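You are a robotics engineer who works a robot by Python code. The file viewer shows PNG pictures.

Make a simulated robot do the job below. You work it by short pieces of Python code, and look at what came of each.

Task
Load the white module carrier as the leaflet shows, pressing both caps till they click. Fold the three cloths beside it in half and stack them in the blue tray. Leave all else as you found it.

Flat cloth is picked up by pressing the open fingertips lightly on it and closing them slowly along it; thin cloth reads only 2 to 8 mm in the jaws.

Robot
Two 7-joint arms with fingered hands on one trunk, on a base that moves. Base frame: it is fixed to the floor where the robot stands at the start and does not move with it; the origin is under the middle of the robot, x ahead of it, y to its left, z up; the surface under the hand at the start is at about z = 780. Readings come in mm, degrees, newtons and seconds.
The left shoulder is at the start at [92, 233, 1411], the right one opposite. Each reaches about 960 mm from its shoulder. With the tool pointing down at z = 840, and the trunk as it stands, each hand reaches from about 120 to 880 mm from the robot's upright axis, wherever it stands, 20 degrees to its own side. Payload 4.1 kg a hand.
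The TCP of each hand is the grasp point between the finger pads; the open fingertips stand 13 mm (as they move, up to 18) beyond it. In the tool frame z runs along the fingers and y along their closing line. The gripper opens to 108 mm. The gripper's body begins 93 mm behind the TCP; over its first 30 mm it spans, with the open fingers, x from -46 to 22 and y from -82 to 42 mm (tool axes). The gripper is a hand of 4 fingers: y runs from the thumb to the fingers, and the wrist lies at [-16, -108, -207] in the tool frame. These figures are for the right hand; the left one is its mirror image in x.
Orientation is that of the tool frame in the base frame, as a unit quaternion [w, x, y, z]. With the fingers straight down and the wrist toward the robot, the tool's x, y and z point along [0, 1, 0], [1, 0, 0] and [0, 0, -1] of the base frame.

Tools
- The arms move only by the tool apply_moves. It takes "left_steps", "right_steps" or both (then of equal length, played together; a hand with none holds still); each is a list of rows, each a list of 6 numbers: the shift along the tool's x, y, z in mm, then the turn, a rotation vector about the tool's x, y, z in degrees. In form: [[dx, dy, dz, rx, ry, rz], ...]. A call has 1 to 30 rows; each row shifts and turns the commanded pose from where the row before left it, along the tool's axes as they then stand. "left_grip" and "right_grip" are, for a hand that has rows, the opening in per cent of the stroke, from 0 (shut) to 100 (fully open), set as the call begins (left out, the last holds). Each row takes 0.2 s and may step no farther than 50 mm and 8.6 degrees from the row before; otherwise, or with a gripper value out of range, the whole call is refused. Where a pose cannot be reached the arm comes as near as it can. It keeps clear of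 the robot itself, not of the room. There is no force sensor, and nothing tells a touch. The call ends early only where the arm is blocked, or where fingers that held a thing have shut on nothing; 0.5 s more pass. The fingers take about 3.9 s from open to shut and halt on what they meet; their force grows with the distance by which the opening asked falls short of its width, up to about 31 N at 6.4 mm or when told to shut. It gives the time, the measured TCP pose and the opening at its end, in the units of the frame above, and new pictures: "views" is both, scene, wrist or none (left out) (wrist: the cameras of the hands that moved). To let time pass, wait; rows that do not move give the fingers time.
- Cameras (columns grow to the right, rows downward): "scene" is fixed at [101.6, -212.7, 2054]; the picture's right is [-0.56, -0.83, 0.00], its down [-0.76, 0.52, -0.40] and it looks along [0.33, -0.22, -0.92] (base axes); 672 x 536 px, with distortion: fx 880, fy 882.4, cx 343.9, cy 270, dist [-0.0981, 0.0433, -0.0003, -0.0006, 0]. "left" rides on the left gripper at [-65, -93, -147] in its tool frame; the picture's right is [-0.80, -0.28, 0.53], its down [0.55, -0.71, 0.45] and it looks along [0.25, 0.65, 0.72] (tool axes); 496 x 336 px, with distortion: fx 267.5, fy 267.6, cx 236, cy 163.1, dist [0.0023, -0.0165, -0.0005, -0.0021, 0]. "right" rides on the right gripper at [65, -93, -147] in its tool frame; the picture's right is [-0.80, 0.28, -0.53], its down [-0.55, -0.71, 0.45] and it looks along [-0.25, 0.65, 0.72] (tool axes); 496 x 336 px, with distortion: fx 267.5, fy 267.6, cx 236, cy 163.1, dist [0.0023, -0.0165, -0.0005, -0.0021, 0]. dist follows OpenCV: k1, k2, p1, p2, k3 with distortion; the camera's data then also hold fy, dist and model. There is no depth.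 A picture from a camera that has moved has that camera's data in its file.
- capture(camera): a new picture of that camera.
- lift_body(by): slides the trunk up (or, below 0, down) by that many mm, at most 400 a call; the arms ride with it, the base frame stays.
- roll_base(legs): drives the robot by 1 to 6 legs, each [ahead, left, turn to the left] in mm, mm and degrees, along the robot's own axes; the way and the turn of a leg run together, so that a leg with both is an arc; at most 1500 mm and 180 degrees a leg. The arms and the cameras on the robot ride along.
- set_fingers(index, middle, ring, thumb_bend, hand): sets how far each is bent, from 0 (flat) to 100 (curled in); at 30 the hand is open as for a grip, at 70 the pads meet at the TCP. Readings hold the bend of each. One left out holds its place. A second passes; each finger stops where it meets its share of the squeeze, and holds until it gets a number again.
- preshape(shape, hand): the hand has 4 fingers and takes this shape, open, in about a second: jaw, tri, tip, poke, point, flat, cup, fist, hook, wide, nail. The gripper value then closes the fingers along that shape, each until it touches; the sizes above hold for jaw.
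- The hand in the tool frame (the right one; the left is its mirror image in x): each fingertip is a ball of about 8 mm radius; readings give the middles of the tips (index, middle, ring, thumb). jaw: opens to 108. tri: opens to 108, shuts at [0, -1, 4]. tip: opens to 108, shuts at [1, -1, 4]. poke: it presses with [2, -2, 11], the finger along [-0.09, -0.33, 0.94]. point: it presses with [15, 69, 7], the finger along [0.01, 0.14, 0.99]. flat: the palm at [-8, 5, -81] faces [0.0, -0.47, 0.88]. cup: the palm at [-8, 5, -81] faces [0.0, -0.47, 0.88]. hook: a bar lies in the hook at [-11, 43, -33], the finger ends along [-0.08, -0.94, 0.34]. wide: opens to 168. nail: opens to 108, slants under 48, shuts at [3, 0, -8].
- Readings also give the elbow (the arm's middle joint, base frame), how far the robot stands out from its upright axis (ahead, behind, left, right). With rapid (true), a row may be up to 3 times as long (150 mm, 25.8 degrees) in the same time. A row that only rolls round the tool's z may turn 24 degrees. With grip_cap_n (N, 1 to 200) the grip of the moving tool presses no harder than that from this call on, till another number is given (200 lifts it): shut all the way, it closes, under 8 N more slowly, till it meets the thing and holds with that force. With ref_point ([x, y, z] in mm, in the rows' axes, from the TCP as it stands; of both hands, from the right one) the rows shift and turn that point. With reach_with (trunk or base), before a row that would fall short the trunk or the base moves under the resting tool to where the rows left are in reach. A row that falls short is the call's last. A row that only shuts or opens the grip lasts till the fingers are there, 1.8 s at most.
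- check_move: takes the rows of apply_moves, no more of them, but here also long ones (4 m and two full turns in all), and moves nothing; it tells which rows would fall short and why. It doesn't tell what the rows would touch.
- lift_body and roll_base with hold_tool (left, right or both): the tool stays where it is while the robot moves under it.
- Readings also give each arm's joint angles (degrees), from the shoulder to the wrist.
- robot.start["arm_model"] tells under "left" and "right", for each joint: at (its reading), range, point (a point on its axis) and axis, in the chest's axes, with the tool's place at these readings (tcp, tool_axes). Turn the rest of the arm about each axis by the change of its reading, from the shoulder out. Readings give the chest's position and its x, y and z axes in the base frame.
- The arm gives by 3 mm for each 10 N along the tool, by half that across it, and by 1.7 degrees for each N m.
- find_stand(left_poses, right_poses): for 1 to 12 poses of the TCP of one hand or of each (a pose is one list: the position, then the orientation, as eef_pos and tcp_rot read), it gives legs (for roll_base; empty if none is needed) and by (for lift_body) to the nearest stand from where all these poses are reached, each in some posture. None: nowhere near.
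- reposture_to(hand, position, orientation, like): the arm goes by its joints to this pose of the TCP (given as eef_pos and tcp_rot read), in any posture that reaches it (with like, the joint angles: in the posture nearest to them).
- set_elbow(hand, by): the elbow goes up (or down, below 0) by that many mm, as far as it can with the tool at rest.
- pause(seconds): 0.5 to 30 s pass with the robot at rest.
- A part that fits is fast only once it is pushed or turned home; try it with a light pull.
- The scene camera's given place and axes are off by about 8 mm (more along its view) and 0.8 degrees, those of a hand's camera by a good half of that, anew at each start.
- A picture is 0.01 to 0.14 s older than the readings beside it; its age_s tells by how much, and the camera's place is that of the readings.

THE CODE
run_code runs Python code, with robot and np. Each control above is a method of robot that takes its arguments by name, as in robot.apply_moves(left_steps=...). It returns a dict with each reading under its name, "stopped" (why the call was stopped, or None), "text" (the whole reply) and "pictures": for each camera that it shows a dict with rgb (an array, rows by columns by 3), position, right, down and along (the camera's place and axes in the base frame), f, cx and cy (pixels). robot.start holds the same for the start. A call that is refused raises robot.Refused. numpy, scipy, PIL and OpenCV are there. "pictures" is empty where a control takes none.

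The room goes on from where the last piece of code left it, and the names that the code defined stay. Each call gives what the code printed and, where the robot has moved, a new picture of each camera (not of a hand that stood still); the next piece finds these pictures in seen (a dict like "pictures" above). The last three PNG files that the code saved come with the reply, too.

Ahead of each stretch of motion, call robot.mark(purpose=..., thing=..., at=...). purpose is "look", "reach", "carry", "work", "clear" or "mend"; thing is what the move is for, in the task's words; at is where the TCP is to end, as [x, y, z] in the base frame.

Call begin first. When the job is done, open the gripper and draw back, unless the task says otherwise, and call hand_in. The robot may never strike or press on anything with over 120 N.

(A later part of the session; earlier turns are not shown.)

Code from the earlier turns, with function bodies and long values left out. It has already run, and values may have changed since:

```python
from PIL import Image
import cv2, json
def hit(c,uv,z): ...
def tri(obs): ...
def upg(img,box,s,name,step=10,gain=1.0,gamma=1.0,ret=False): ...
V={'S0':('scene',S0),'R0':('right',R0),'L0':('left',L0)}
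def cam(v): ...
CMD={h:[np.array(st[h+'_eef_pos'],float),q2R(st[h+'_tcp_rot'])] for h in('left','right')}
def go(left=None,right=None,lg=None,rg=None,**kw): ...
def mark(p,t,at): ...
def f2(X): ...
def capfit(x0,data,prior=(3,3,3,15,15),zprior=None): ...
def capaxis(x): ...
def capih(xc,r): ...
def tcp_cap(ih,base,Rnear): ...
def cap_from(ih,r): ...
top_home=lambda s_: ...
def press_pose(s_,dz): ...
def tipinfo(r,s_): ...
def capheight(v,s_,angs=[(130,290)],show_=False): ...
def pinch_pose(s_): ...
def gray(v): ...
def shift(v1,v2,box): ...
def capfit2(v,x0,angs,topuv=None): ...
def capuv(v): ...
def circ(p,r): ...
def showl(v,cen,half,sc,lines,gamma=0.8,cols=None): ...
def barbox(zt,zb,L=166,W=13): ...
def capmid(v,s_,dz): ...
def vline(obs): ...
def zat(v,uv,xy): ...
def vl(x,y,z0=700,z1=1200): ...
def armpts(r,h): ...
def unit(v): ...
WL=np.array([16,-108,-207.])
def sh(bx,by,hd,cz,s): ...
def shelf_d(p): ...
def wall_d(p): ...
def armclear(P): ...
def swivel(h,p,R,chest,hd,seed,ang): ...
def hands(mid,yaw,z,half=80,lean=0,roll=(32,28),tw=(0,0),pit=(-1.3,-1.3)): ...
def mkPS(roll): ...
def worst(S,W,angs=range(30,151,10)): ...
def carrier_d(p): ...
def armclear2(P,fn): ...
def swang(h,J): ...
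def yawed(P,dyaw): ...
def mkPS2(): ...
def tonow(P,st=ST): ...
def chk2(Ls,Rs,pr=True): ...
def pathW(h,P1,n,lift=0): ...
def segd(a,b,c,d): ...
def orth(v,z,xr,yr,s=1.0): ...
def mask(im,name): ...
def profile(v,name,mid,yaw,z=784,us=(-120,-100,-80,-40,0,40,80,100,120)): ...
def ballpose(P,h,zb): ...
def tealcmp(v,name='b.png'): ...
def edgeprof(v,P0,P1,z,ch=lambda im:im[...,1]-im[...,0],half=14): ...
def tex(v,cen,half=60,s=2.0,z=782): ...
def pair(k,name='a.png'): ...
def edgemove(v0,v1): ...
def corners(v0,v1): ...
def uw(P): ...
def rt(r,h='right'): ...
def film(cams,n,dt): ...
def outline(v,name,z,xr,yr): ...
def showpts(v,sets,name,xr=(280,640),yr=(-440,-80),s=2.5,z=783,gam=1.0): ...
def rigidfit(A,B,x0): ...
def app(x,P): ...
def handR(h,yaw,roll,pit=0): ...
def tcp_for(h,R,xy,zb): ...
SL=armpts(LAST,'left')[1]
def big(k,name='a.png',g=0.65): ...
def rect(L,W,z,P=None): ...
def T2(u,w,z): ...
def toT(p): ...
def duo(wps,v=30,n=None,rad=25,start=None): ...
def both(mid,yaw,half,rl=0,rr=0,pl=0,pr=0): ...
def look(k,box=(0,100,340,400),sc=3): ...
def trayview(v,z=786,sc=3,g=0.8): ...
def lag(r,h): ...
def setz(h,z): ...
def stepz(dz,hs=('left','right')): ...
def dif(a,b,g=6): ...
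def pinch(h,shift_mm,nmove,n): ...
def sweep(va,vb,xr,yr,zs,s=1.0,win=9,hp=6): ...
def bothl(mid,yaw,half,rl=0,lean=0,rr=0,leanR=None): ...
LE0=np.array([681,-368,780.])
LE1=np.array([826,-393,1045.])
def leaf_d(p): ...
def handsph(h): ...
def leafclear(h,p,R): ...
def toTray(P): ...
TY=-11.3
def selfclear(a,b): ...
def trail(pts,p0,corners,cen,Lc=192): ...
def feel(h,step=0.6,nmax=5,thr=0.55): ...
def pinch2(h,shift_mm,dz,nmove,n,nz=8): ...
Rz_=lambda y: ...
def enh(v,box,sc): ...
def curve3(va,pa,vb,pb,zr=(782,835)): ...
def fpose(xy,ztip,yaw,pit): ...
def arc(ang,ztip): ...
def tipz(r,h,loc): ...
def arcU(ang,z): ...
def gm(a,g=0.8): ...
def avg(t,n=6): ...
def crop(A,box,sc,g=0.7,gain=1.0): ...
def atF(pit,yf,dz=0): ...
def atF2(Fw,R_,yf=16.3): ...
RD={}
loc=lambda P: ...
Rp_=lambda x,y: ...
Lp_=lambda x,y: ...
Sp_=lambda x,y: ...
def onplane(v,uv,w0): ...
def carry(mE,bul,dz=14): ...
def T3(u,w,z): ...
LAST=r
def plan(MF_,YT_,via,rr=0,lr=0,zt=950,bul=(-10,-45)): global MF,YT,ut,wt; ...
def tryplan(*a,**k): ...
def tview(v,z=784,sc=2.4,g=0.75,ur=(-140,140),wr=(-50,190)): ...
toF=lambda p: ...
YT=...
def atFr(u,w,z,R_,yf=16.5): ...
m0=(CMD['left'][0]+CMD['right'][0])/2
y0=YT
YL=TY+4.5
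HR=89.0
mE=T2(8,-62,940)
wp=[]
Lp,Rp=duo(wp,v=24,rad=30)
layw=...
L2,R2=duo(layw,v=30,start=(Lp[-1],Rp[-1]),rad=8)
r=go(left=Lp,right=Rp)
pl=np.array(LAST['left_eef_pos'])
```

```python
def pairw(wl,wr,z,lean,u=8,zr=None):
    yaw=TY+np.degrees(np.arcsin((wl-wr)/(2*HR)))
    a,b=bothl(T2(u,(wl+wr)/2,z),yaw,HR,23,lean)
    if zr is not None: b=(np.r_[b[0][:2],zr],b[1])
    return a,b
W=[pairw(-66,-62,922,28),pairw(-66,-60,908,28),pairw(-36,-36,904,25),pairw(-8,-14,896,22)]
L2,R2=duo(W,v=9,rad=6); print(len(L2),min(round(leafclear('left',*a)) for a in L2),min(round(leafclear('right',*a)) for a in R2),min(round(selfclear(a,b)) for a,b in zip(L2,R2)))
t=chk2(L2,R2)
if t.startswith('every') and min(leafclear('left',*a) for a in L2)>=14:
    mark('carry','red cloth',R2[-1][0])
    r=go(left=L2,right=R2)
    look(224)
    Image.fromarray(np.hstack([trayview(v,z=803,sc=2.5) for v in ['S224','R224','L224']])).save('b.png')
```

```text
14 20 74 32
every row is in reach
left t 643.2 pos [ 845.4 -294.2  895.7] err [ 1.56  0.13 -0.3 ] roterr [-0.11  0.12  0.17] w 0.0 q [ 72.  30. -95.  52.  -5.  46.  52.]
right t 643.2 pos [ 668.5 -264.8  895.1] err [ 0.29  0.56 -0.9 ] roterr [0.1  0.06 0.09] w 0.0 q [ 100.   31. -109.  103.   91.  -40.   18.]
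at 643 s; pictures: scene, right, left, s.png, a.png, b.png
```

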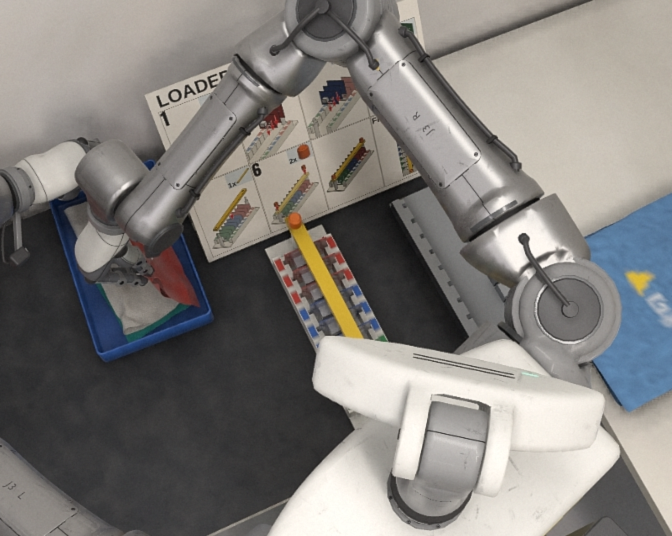

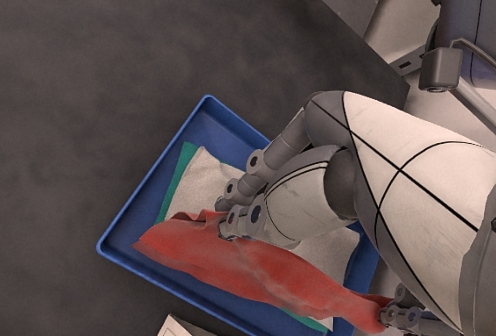

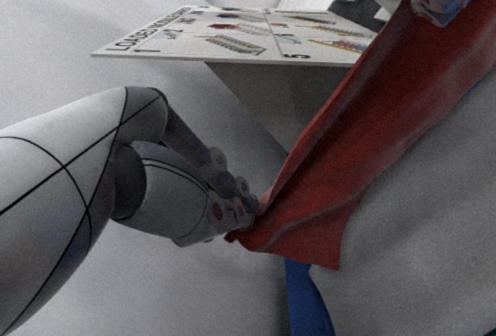

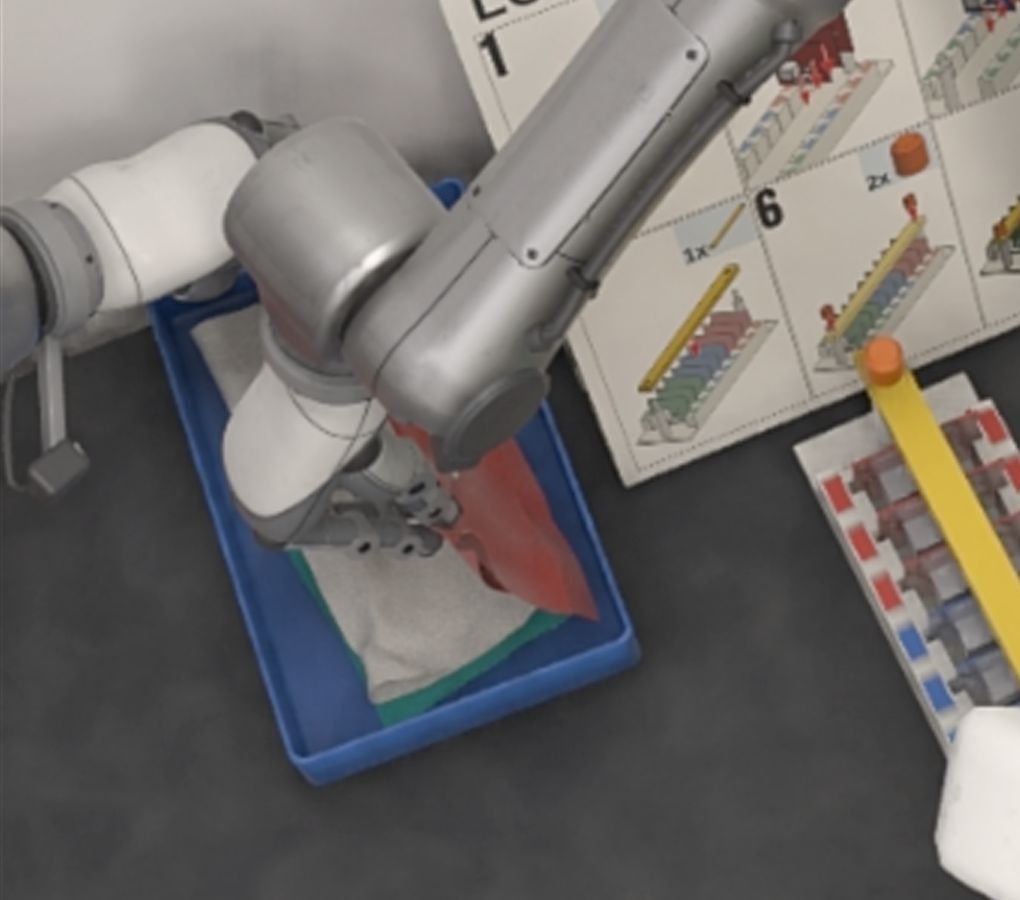

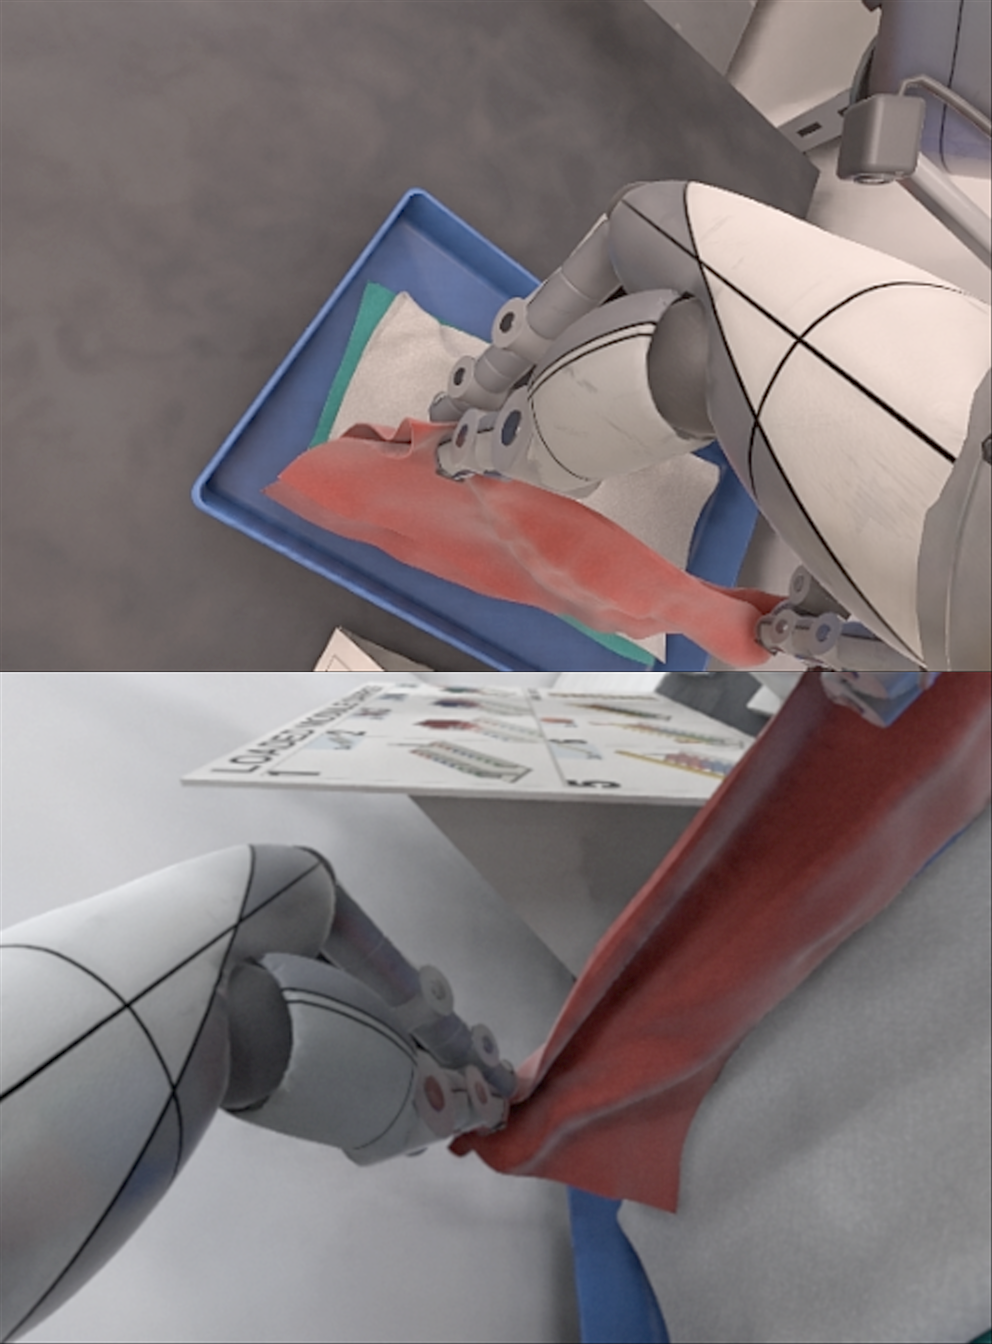

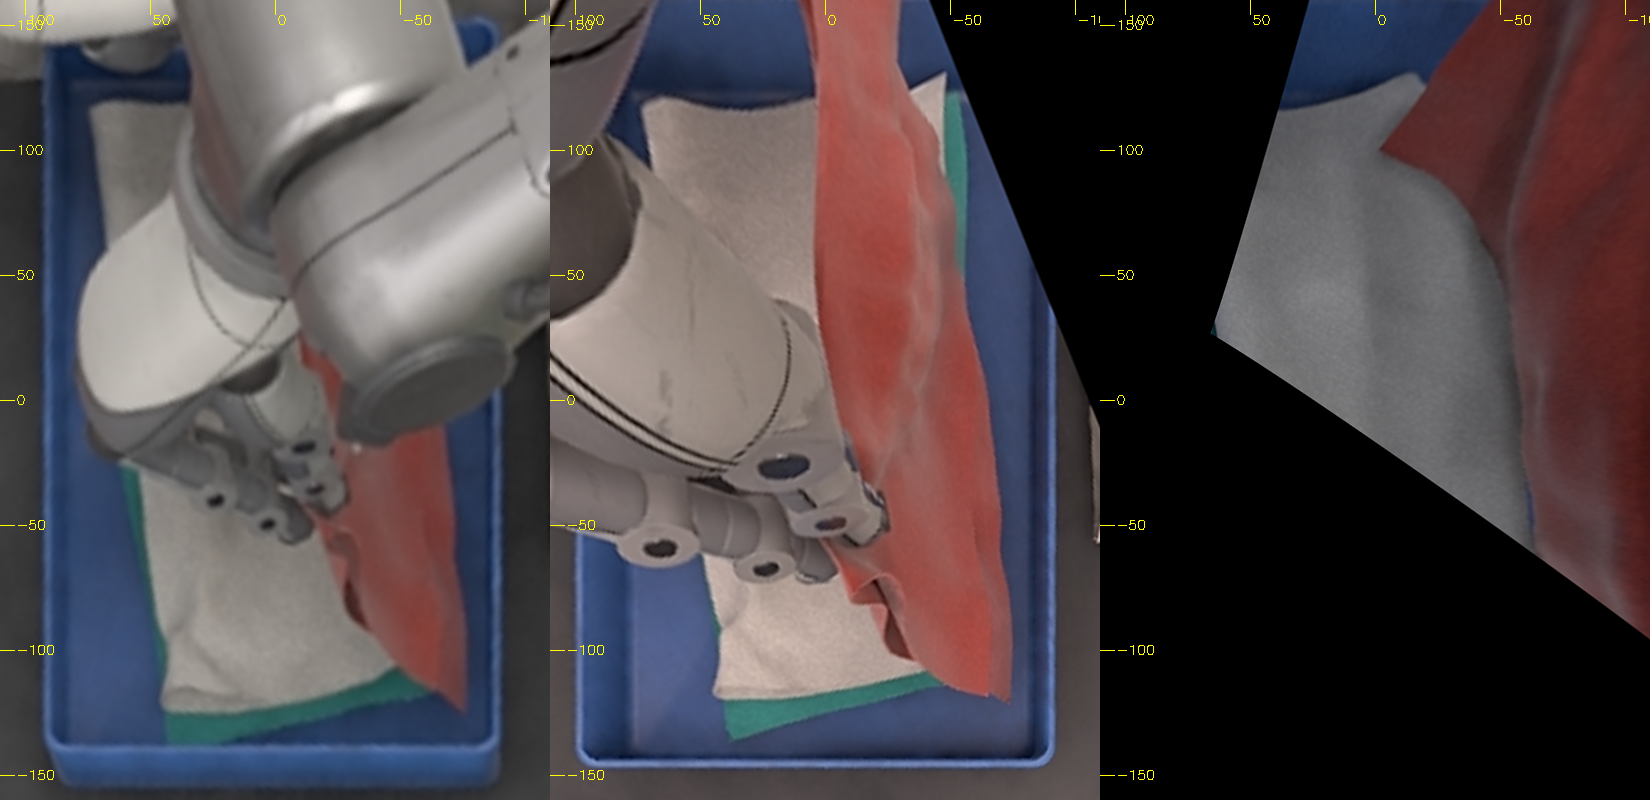

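```python
import inspect
print(CMD)
look(225)
```

```text
{'left': [array([ 843.84, -294.33,  896.  ]), array([[ 0.93, -0.15,  0.33],
       [-0.01, -0.91, -0.4 ],
       [ 0.36,  0.37, -0.85]])], 'right': [array([ 668.21, -265.36,  896.  ]), array([[-0.99,  0.15, -0.06],
       [ 0.16,  0.91, -0.37],
       [-0.  , -0.37, -0.93]])]}
at 643 s; pictures: s.png, a.png
```

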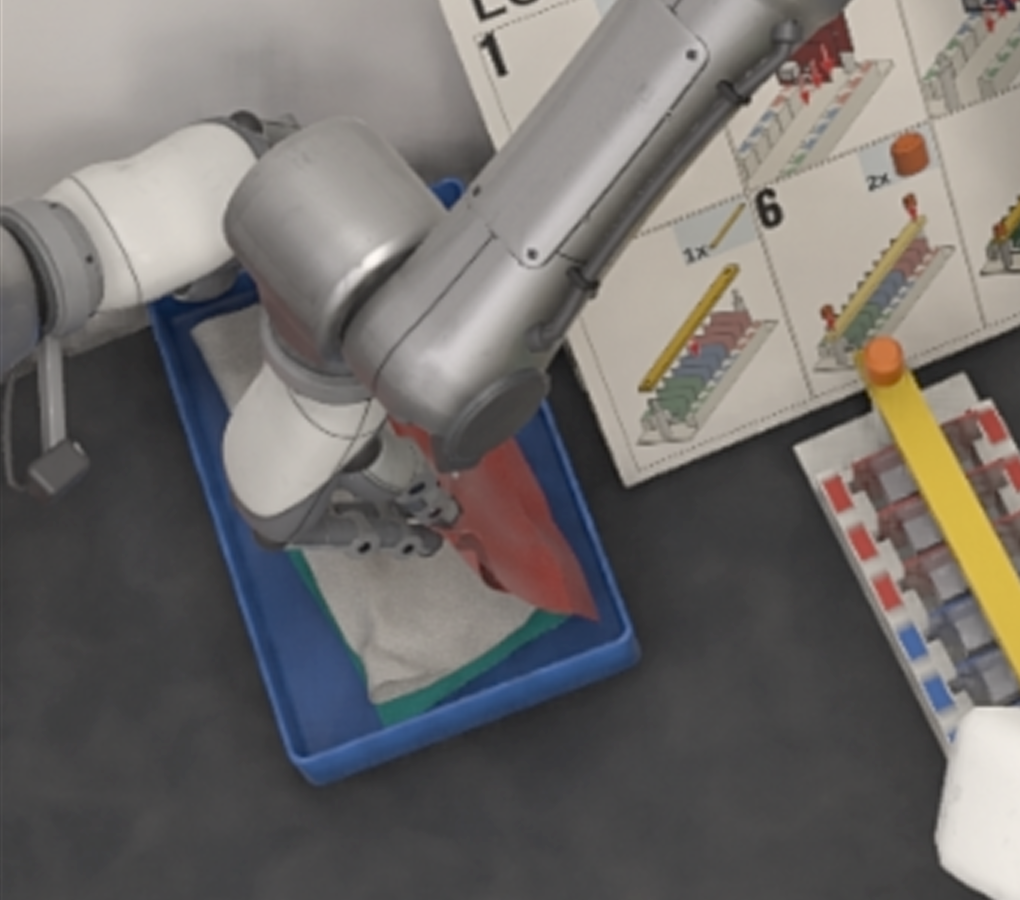

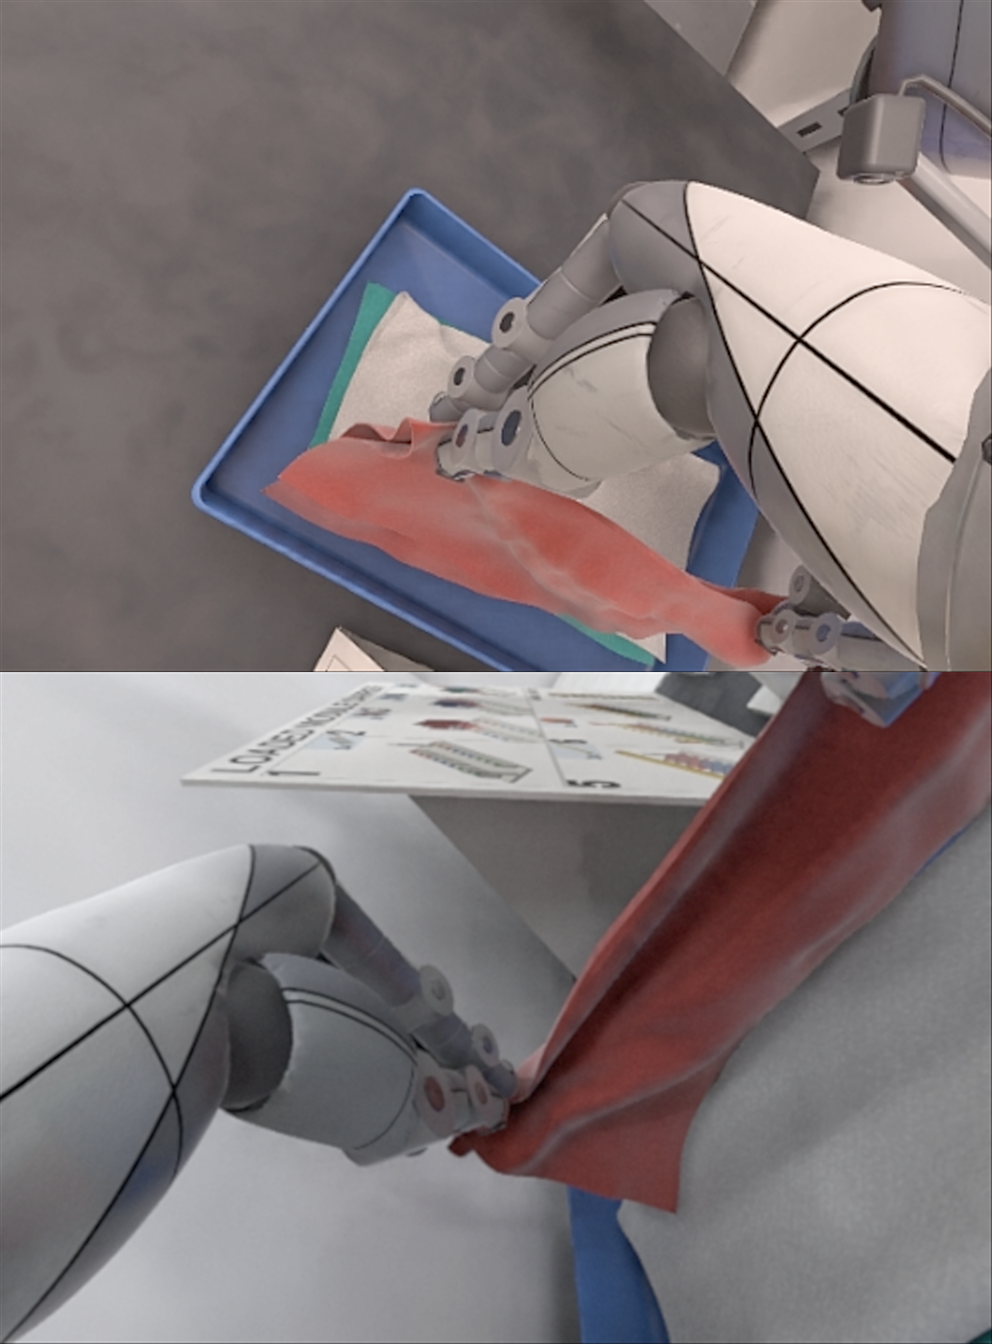

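```python
ks=[k for k in range(218,226) if f'L{k}' in V]
print(ks)
ims=[]
for k in ks:
    c=cam(f'L{k}')
    print(k, V[f'L{k}'][0] if not isinstance(V[f'L{k}'][0],dict) else {a:b for a,b in V[f'L{k}'][0].items() if a in ('p','R')})
    im=(np.clip(np.asarray(V[f'L{k}'][1]['rgb'])/255,0,1)**0.75*255).astype(np.uint8).copy()
    cv2.putText(im,str(k),(5,20),0,0.7,(255,255,0),2); ims.append(im)
while len(ims)%2: ims.append(np.zeros_like(ims[0]))
Image.fromarray(np.vstack([np.hstack(ims[i:i+2]) for i in range(0,len(ims),2)])).save('a.png')
```

```text
[218, 219, 220, 221, 222, 223, 224, 225]
218 left
219 left
220 left
221 left
222 left
223 left
224 left
225 left
at 643 s; pictures: a.png
```

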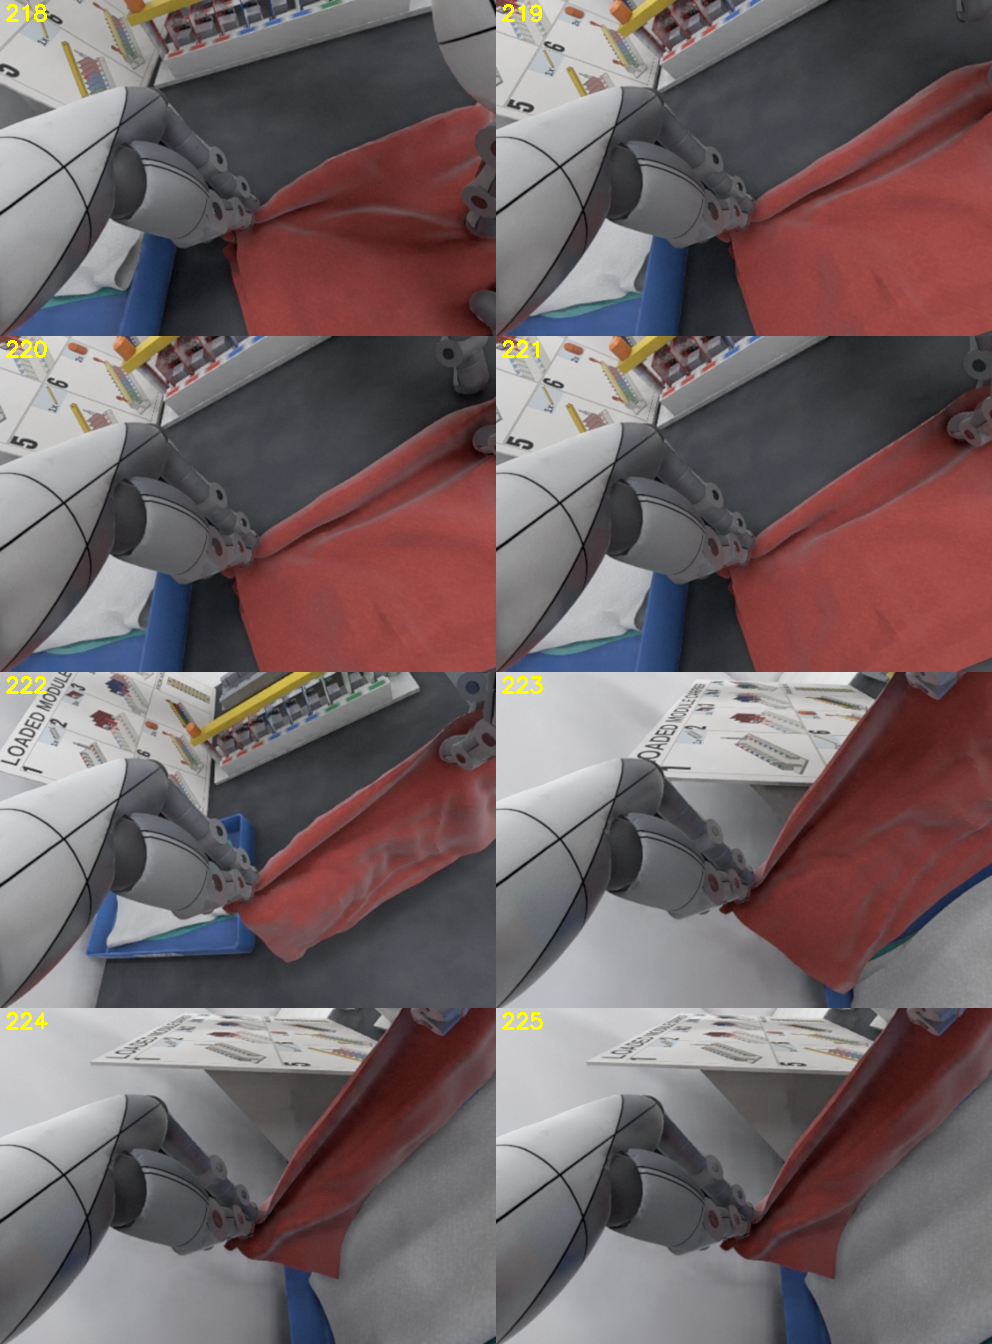

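```python
for k in (222,223,224):
    r=RD[f'L{k}']
    print(k,[kk for kk in r.keys()][:30] if k==222 else '')
c3=cam('L223'); c4=cam('L224')
print(toT(c3['position']),c3['position'][2],toT(c4['position']),c4['position'][2])
for z in (790,800,810,820): print(z,toT(hit(c3,(352,322),z)), toT(hit(c4,(338,270),z)))
print(LE0,LE1,toT(LE0),toT(LE1))
for w in (-50,-60,-70,-80,-90):
    for lean in (22,35,45):
        (pl,RL),(pr,RR)=pairw(w,w,925,lean)
        print(w,lean,round(leafclear('left',pl,RL)),round(leafclear('right',pr,RR)),round(worst(SL,pl+RL@WL)) if True else '',end=' | ')
    print()
Image.fromarray(np.hstack([trayview(v,z=803,sc=2.5) for v in ['L223','L224']])).save('a.png')
```

```text
222 ['stopped', 'text', 'time_s', 'left_eef_pos', 'left_tcp_rot', 'left_gripper_width', 'left_shape', 'left_bend', 'left_fingertips', 'left_joint angles', 'left_elbow', 'right_eef_pos', 'right_tcp_rot', 'right_gripper_width', 'right_shape', 'right_bend', 'right_fingertips', 'right_joint angles', 'right_elbow', "left joints allow a turn about the tool's z of", "right joints allow a turn about the tool's z of", 'trunk travel left (down, up)', 'robot x, y, heading', 'stands out', 'chest position', 'chest axes', 'pictures']
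223 
224 
[-30.32  61.03] 1009.3208423949976 [-23.86 115.75] 962.8982394704324
790 [142.43 -34.38] [109.87 -11.25]
800 [134.56 -30.03] [102.14  -3.9 ]
810 [126.68 -25.68] [94.4   3.44]
820 [118.8  -21.33] [86.67 10.79]
[ 681. -368.  780.] [ 826. -393. 1045.] [ -48.3  -112.14] [  98.79 -108.25]
-50 22 29 87 124 | -50 35 41 86 131 | -50 45 49 84 144 | 
-60 22 19 81 127 | -60 35 31 79 134 | -60 45 41 78 149 | 
-70 22 9 75 131 | -70 35 21 73 137 | -70 45 31 72 152 | 
-80 22 0 69 135 | -80 35 11 68 140 | -80 45 21 67 155 | 
-90 22 -7 65 140 | -90 35 2 64 144 | -90 45 11 64 157 |
at 643 s; pictures: a.png
```

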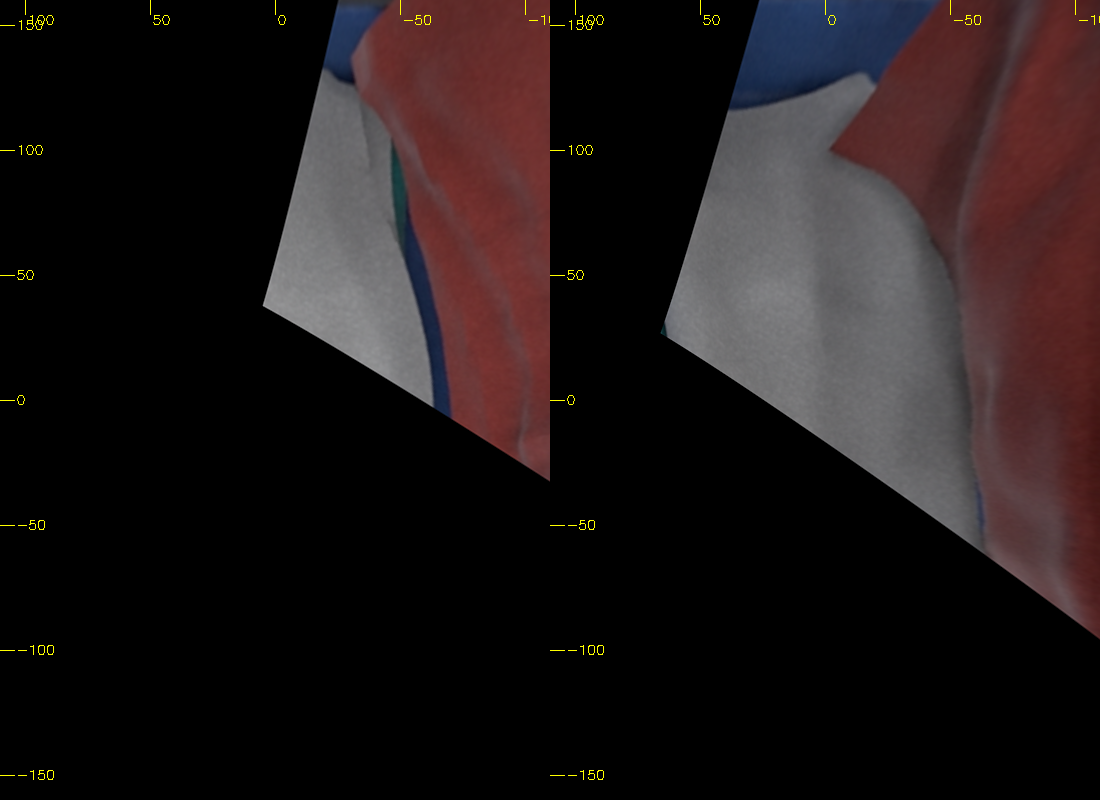

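```python
for k in (222,223,224):
    r=RD[f'L{k}']
    for h in ('left','right'):
        p=np.array(r[h+'_eef_pos']); print(k,h,toT(p),p[2],r[h+'_gripper_width'])
Image.fromarray(np.vstack([crop(V['L223'][1]['rgb'],(200,130,496,336),3,0.7,1.2) if False else upg(V['L223'][1]['rgb'],np.array((200,130,496,336)),3,None,0,ret=True,gamma=0.7), upg(V['L225'][1]['rgb'],np.array((200,100,496,306)),3,None,0,ret=True,gamma=0.7)])).save('a.png')
Image.fromarray(np.vstack([upg(V[f'R{k}'][1]['rgb'],np.array((100,150,496,336)),2.5,None,0,ret=True,gamma=0.7) for k in (222,223,225)])).save('b.png')
```

```text
222 left [-216.63   66.84] 934.5 0.0
222 right [-383.54   -0.67] 933.9 0.0
223 left [ 97.86 -54.59] 939.6 0.0
223 right [-80.67 -68.03] 939.7 0.0
224 left [98.46 -7.56] 895.7 0.0
224 right [-80.78 -13.39] 895.1 0.0
at 643 s; pictures: a.png, b.png
```

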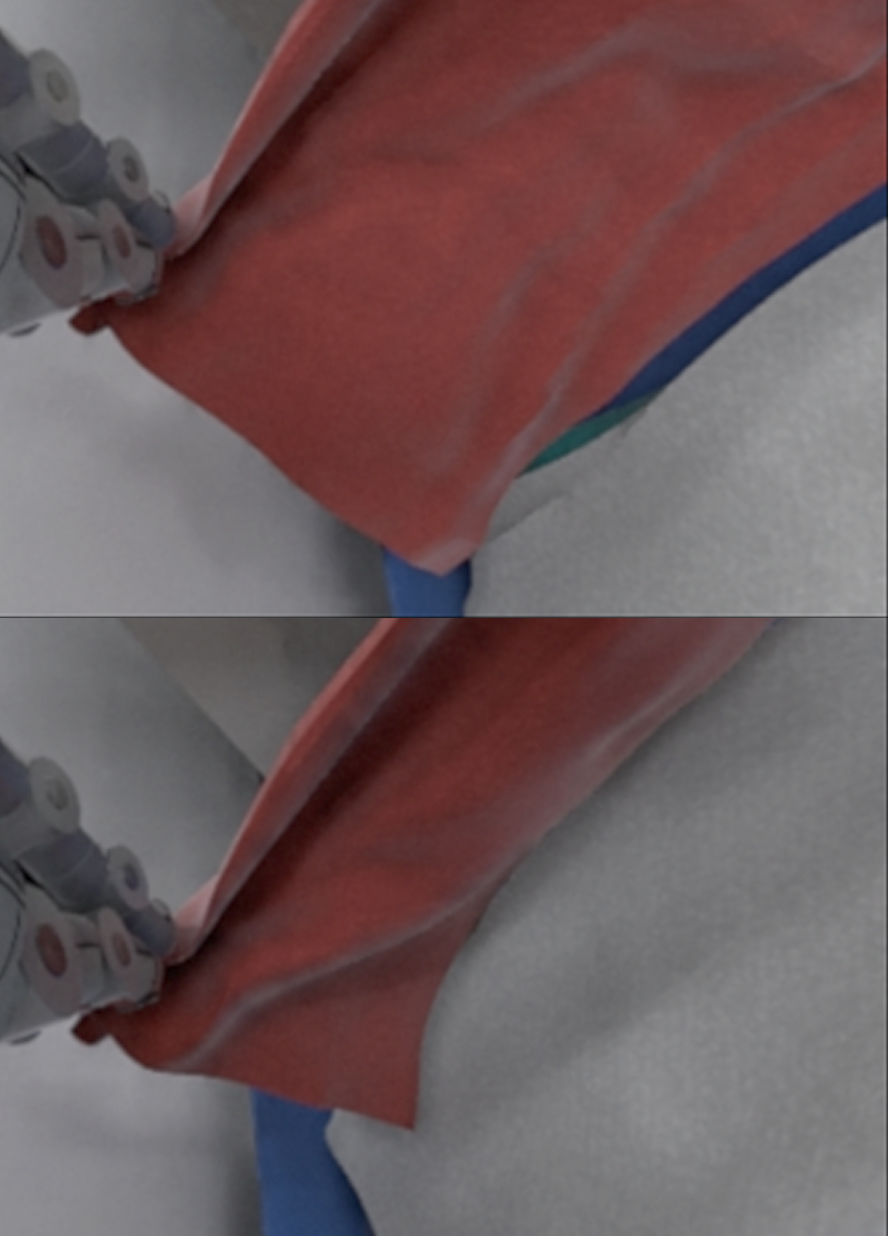

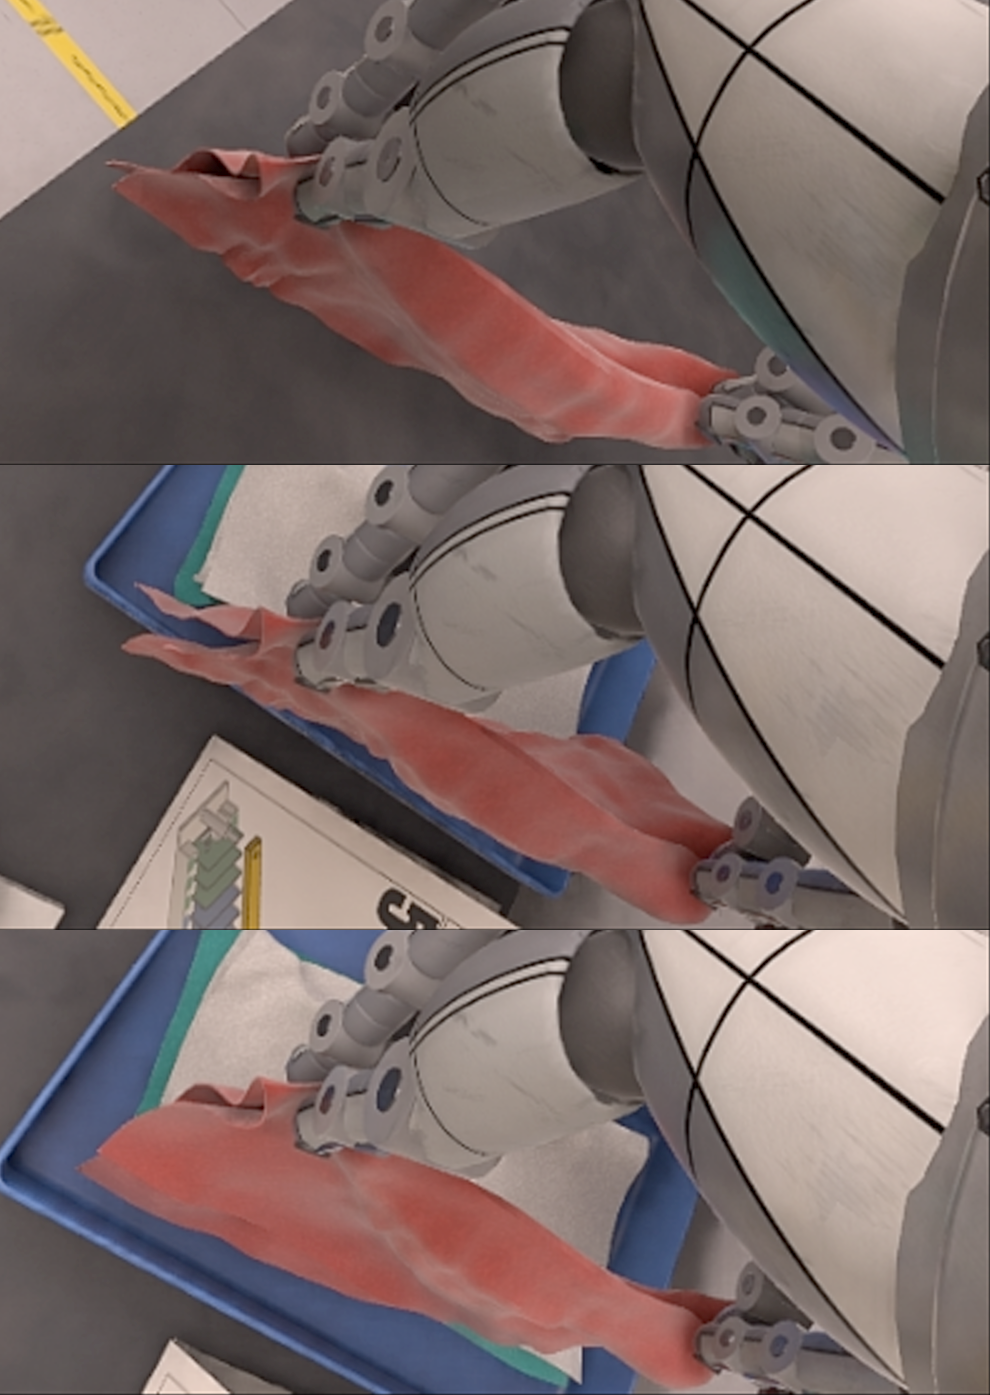

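```python
def pair3(wl,zl,wr,zr,lL=22,lR=22,ur=-81,D=179,rl=23):
    du=np.sqrt(D*D-(wl-wr)**2-(zl-zr)**2); yaw=TY+np.degrees(np.arctan2(wl-wr,du))
    a,b=bothl(T2(0,0,900),yaw,HR,rl,lL,0,lR)
    return (T2(ur+du,wl,zl),a[1]),(T2(ur,wr,zr),b[1])
for lL in (35,45):
    W1=[pair3(-30,925,-18,899,28,22),pair3(-76,934,-28,905,lL,22)]
    Lp,Rp=duo(W1,v=16)
    print(len(Lp),[round(leafclear('left',*a)) for a in Lp],[round(selfclear(a,b)) for a,b in zip(Lp,Rp)])
    chk2(Lp,Rp)
print(toT(W1[-1][0][0]))
```

```text
9 [71, 67, 61, 53, 44, 35, 28, 23, 21] [32, 33, 34, 35, 38, 39, 41, 42, 42]
every row is in reach
9 [71, 66, 60, 53, 47, 37, 30, 26, 24] [32, 33, 34, 37, 42, 46, 50, 53, 54]
left hand would fall short: row 7, 8 (row 7: the arm is stretched; short by 8.0 mm and 3.0 degrees; the last pose is in reach with the trunk moved by -50.0 mm; with reach_with the robot looks for a place from which the rows are in reach)
[ 88.99 -76.  ]
at 643 s; pictures: scene
```

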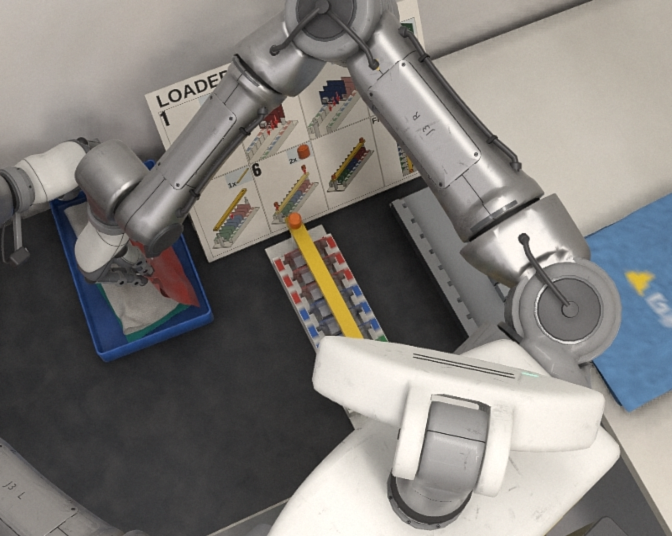

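```python
W1=[pair3(-28,927,-17,899,27,22),pair3(-79,934,-28,904,35,22)]
Lp,Rp=duo(W1,v=16)
print([round(leafclear('left',*a)) for a in Lp],[round(leafclear('right',*a)) for a in Rp])
t=chk2(Lp,Rp)
if 'every row is in reach' in t:
    mark('mend','red cloth',Lp[-1][0])
    go(left=Lp,right=Rp)
    look(226)
    Image.fromarray(np.hstack([trayview(v,z=812,sc=2.5) for v in ['S226','R226','L226']])).save('b.png')
```

```text
[71, 67, 60, 53, 43, 33, 25, 20, 18] [108, 107, 105, 102, 99, 95, 92, 91, 90]
every row is in reach
left t 645.7 pos [ 826.5 -362.5  932.6] err [ 5.41 -0.31 -1.4 ] roterr [ 0.01  0.04 -0.07] w 0.0 q [  79.    9. -138.   18.   46.   85.   41.]
right t 645.7 pos [ 665.9 -278.9  903.2] err [ 0.48  0.18 -0.8 ] roterr [-0.05 -0.19 -0.24] w 0.0 q [ 101.   33. -111.  108.   82.  -41.   43.]
at 646 s; pictures: scene, right, left, s.png, a.png, b.png
```

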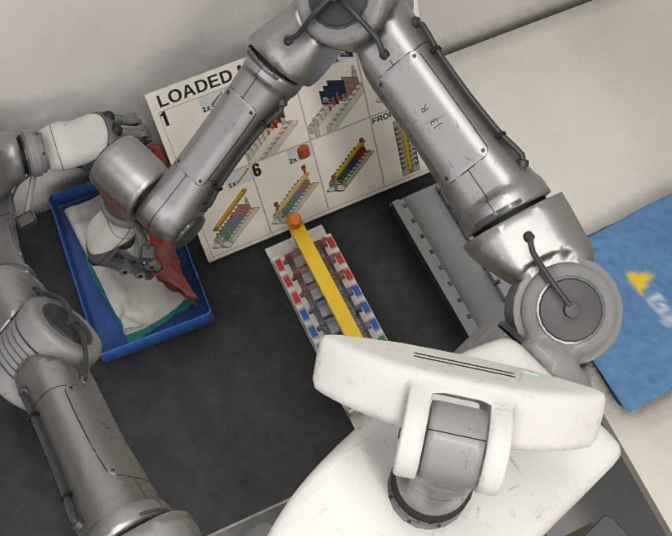

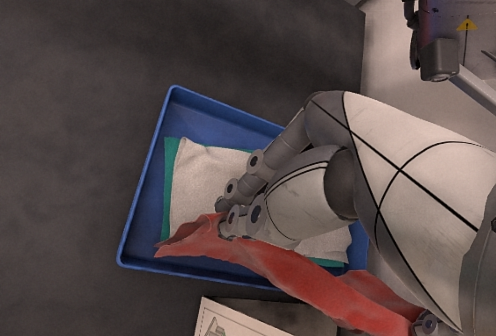

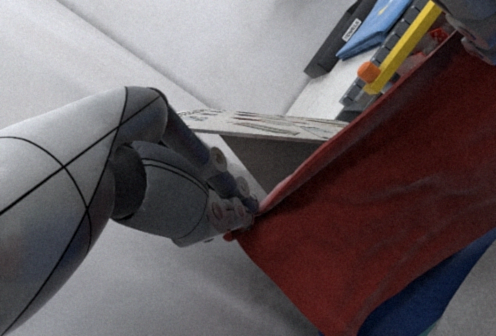

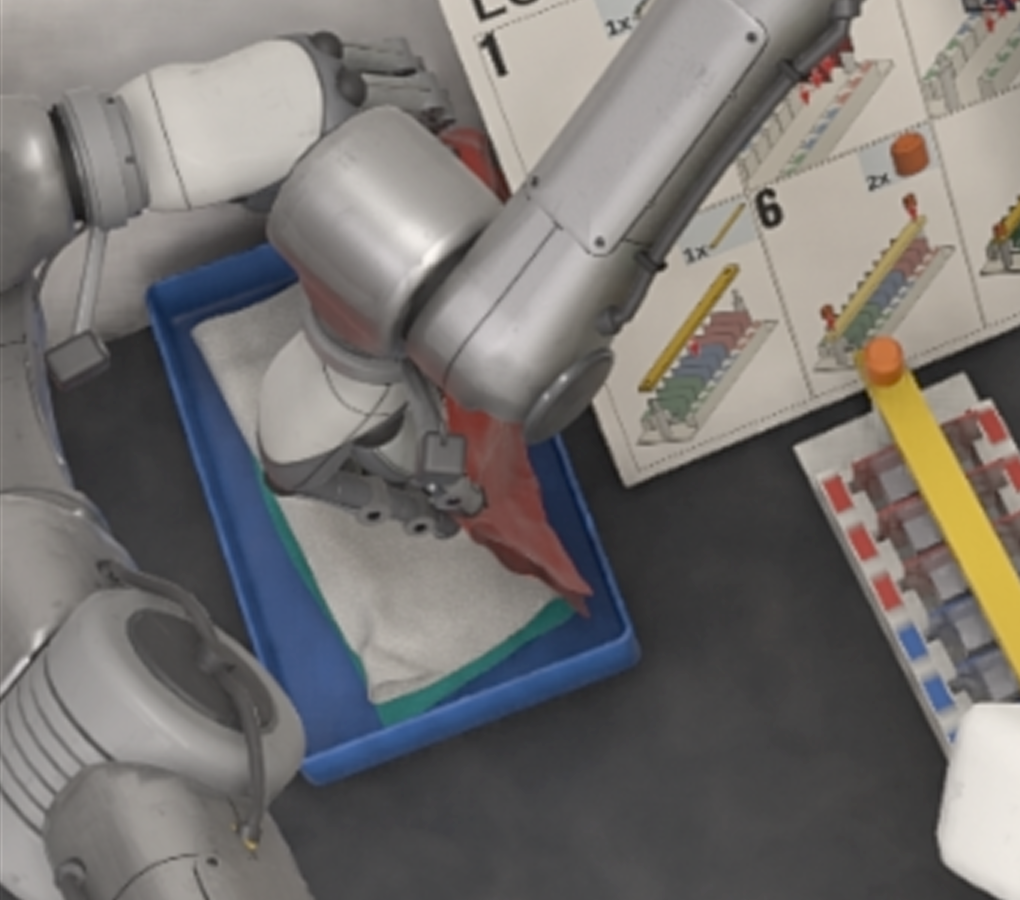

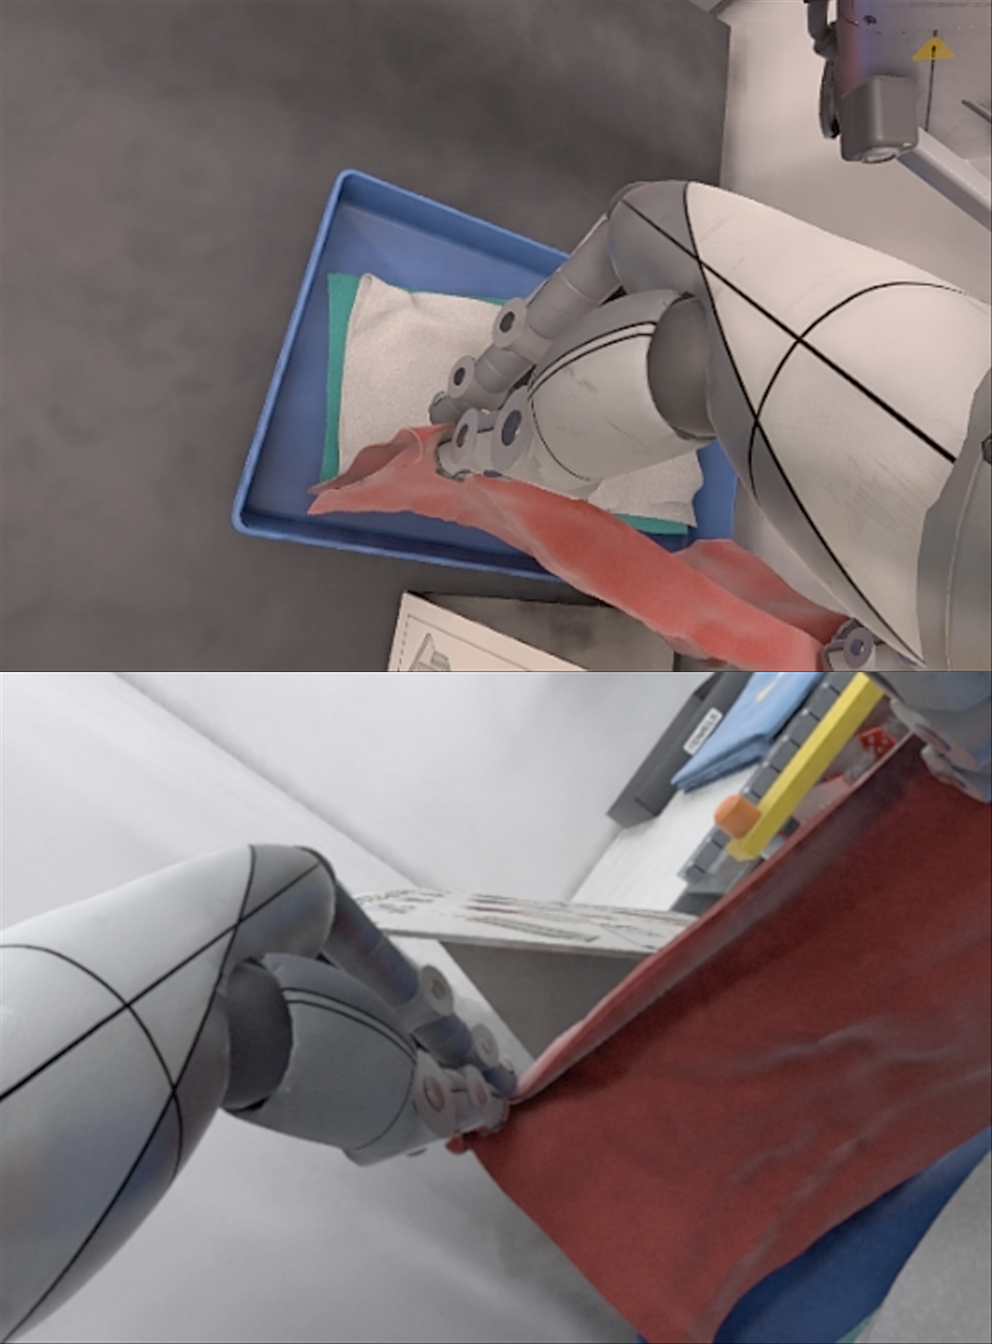

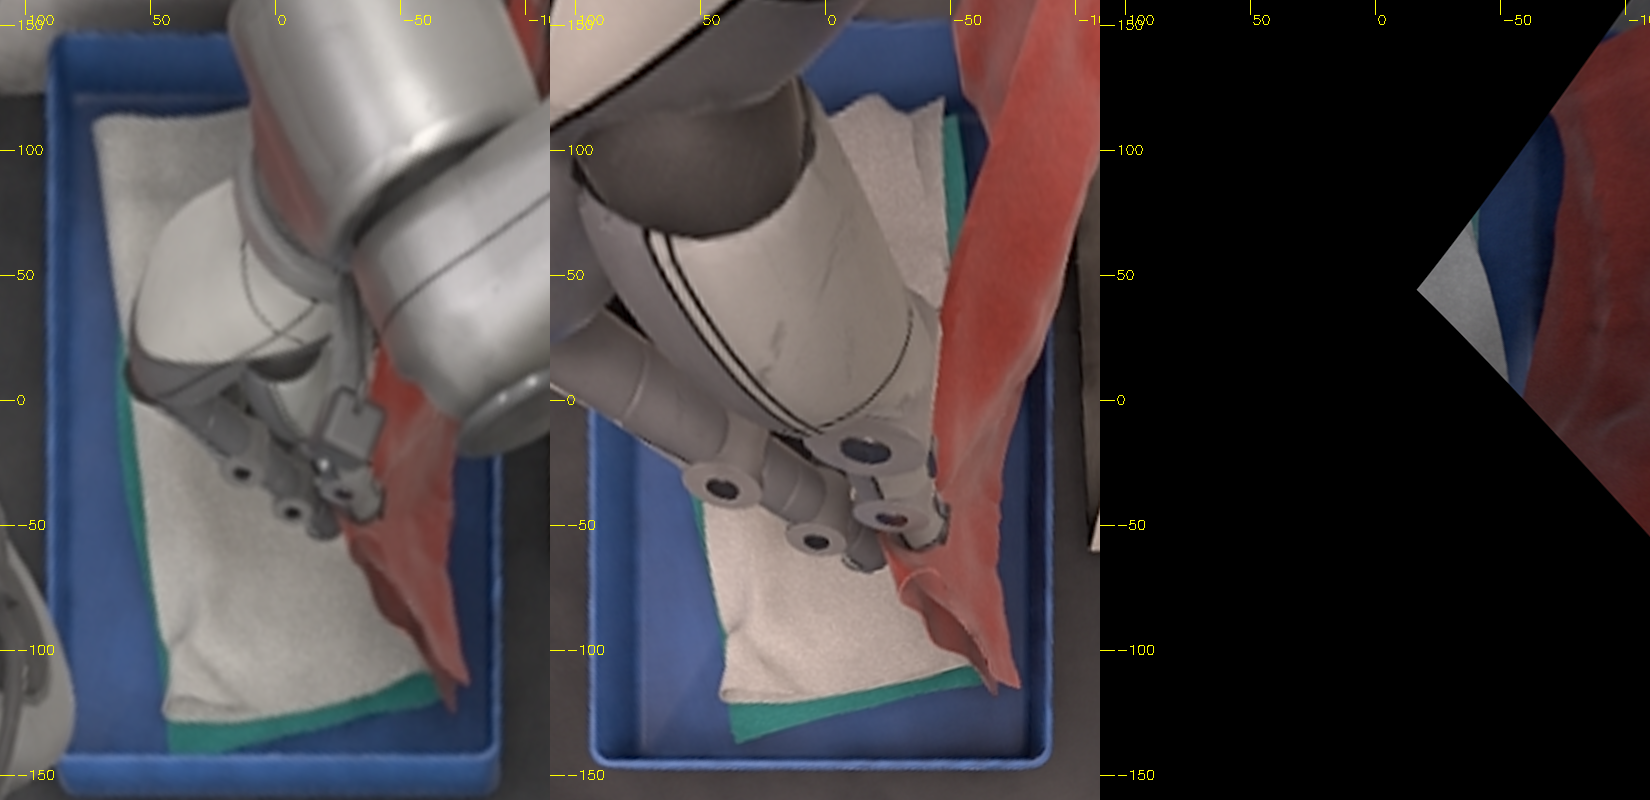

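```python
W1=[pair3(-75,919,-26,901,35,22),pair3(-50,912,-22,898,30,22),pair3(-4,906,-12,893,22,22)]
Lp,Rp=duo(W1,v=12,rad=12)
print([round(leafclear('left',*a)) for a in Lp])
t=chk2(Lp,Rp)
if 'every row is in reach' in t:
    mark('carry','red cloth',Lp[-1][0])
    go(left=Lp,right=Rp)
    look(227)
    Image.fromarray(np.hstack([trayview(v,z=803,sc=2.5) for v in ['S227','R227','L227']])).save('b.png')
```

```text
[20, 23, 27, 34, 42, 50, 58, 65, 70, 74, 75]
every row is in reach
left t 648.5 pos [ 846.7 -290.4  905.4] err [ 1.69  0.09 -0.6 ] roterr [ 0.05  0.13 -0.  ] w 0.0 q [  83.   32. -116.   60.   24.   42.   37.]
right t 648.5 pos [ 669.1 -262.6  892.3] err [ 0.55  0.79 -0.7 ] roterr [0.22 0.18 0.12] w 0.0 q [ 100.   30. -109.  103.   92.  -40.   17.]
at 649 s; pictures: scene, right, left, s.png, a.png, b.png
```

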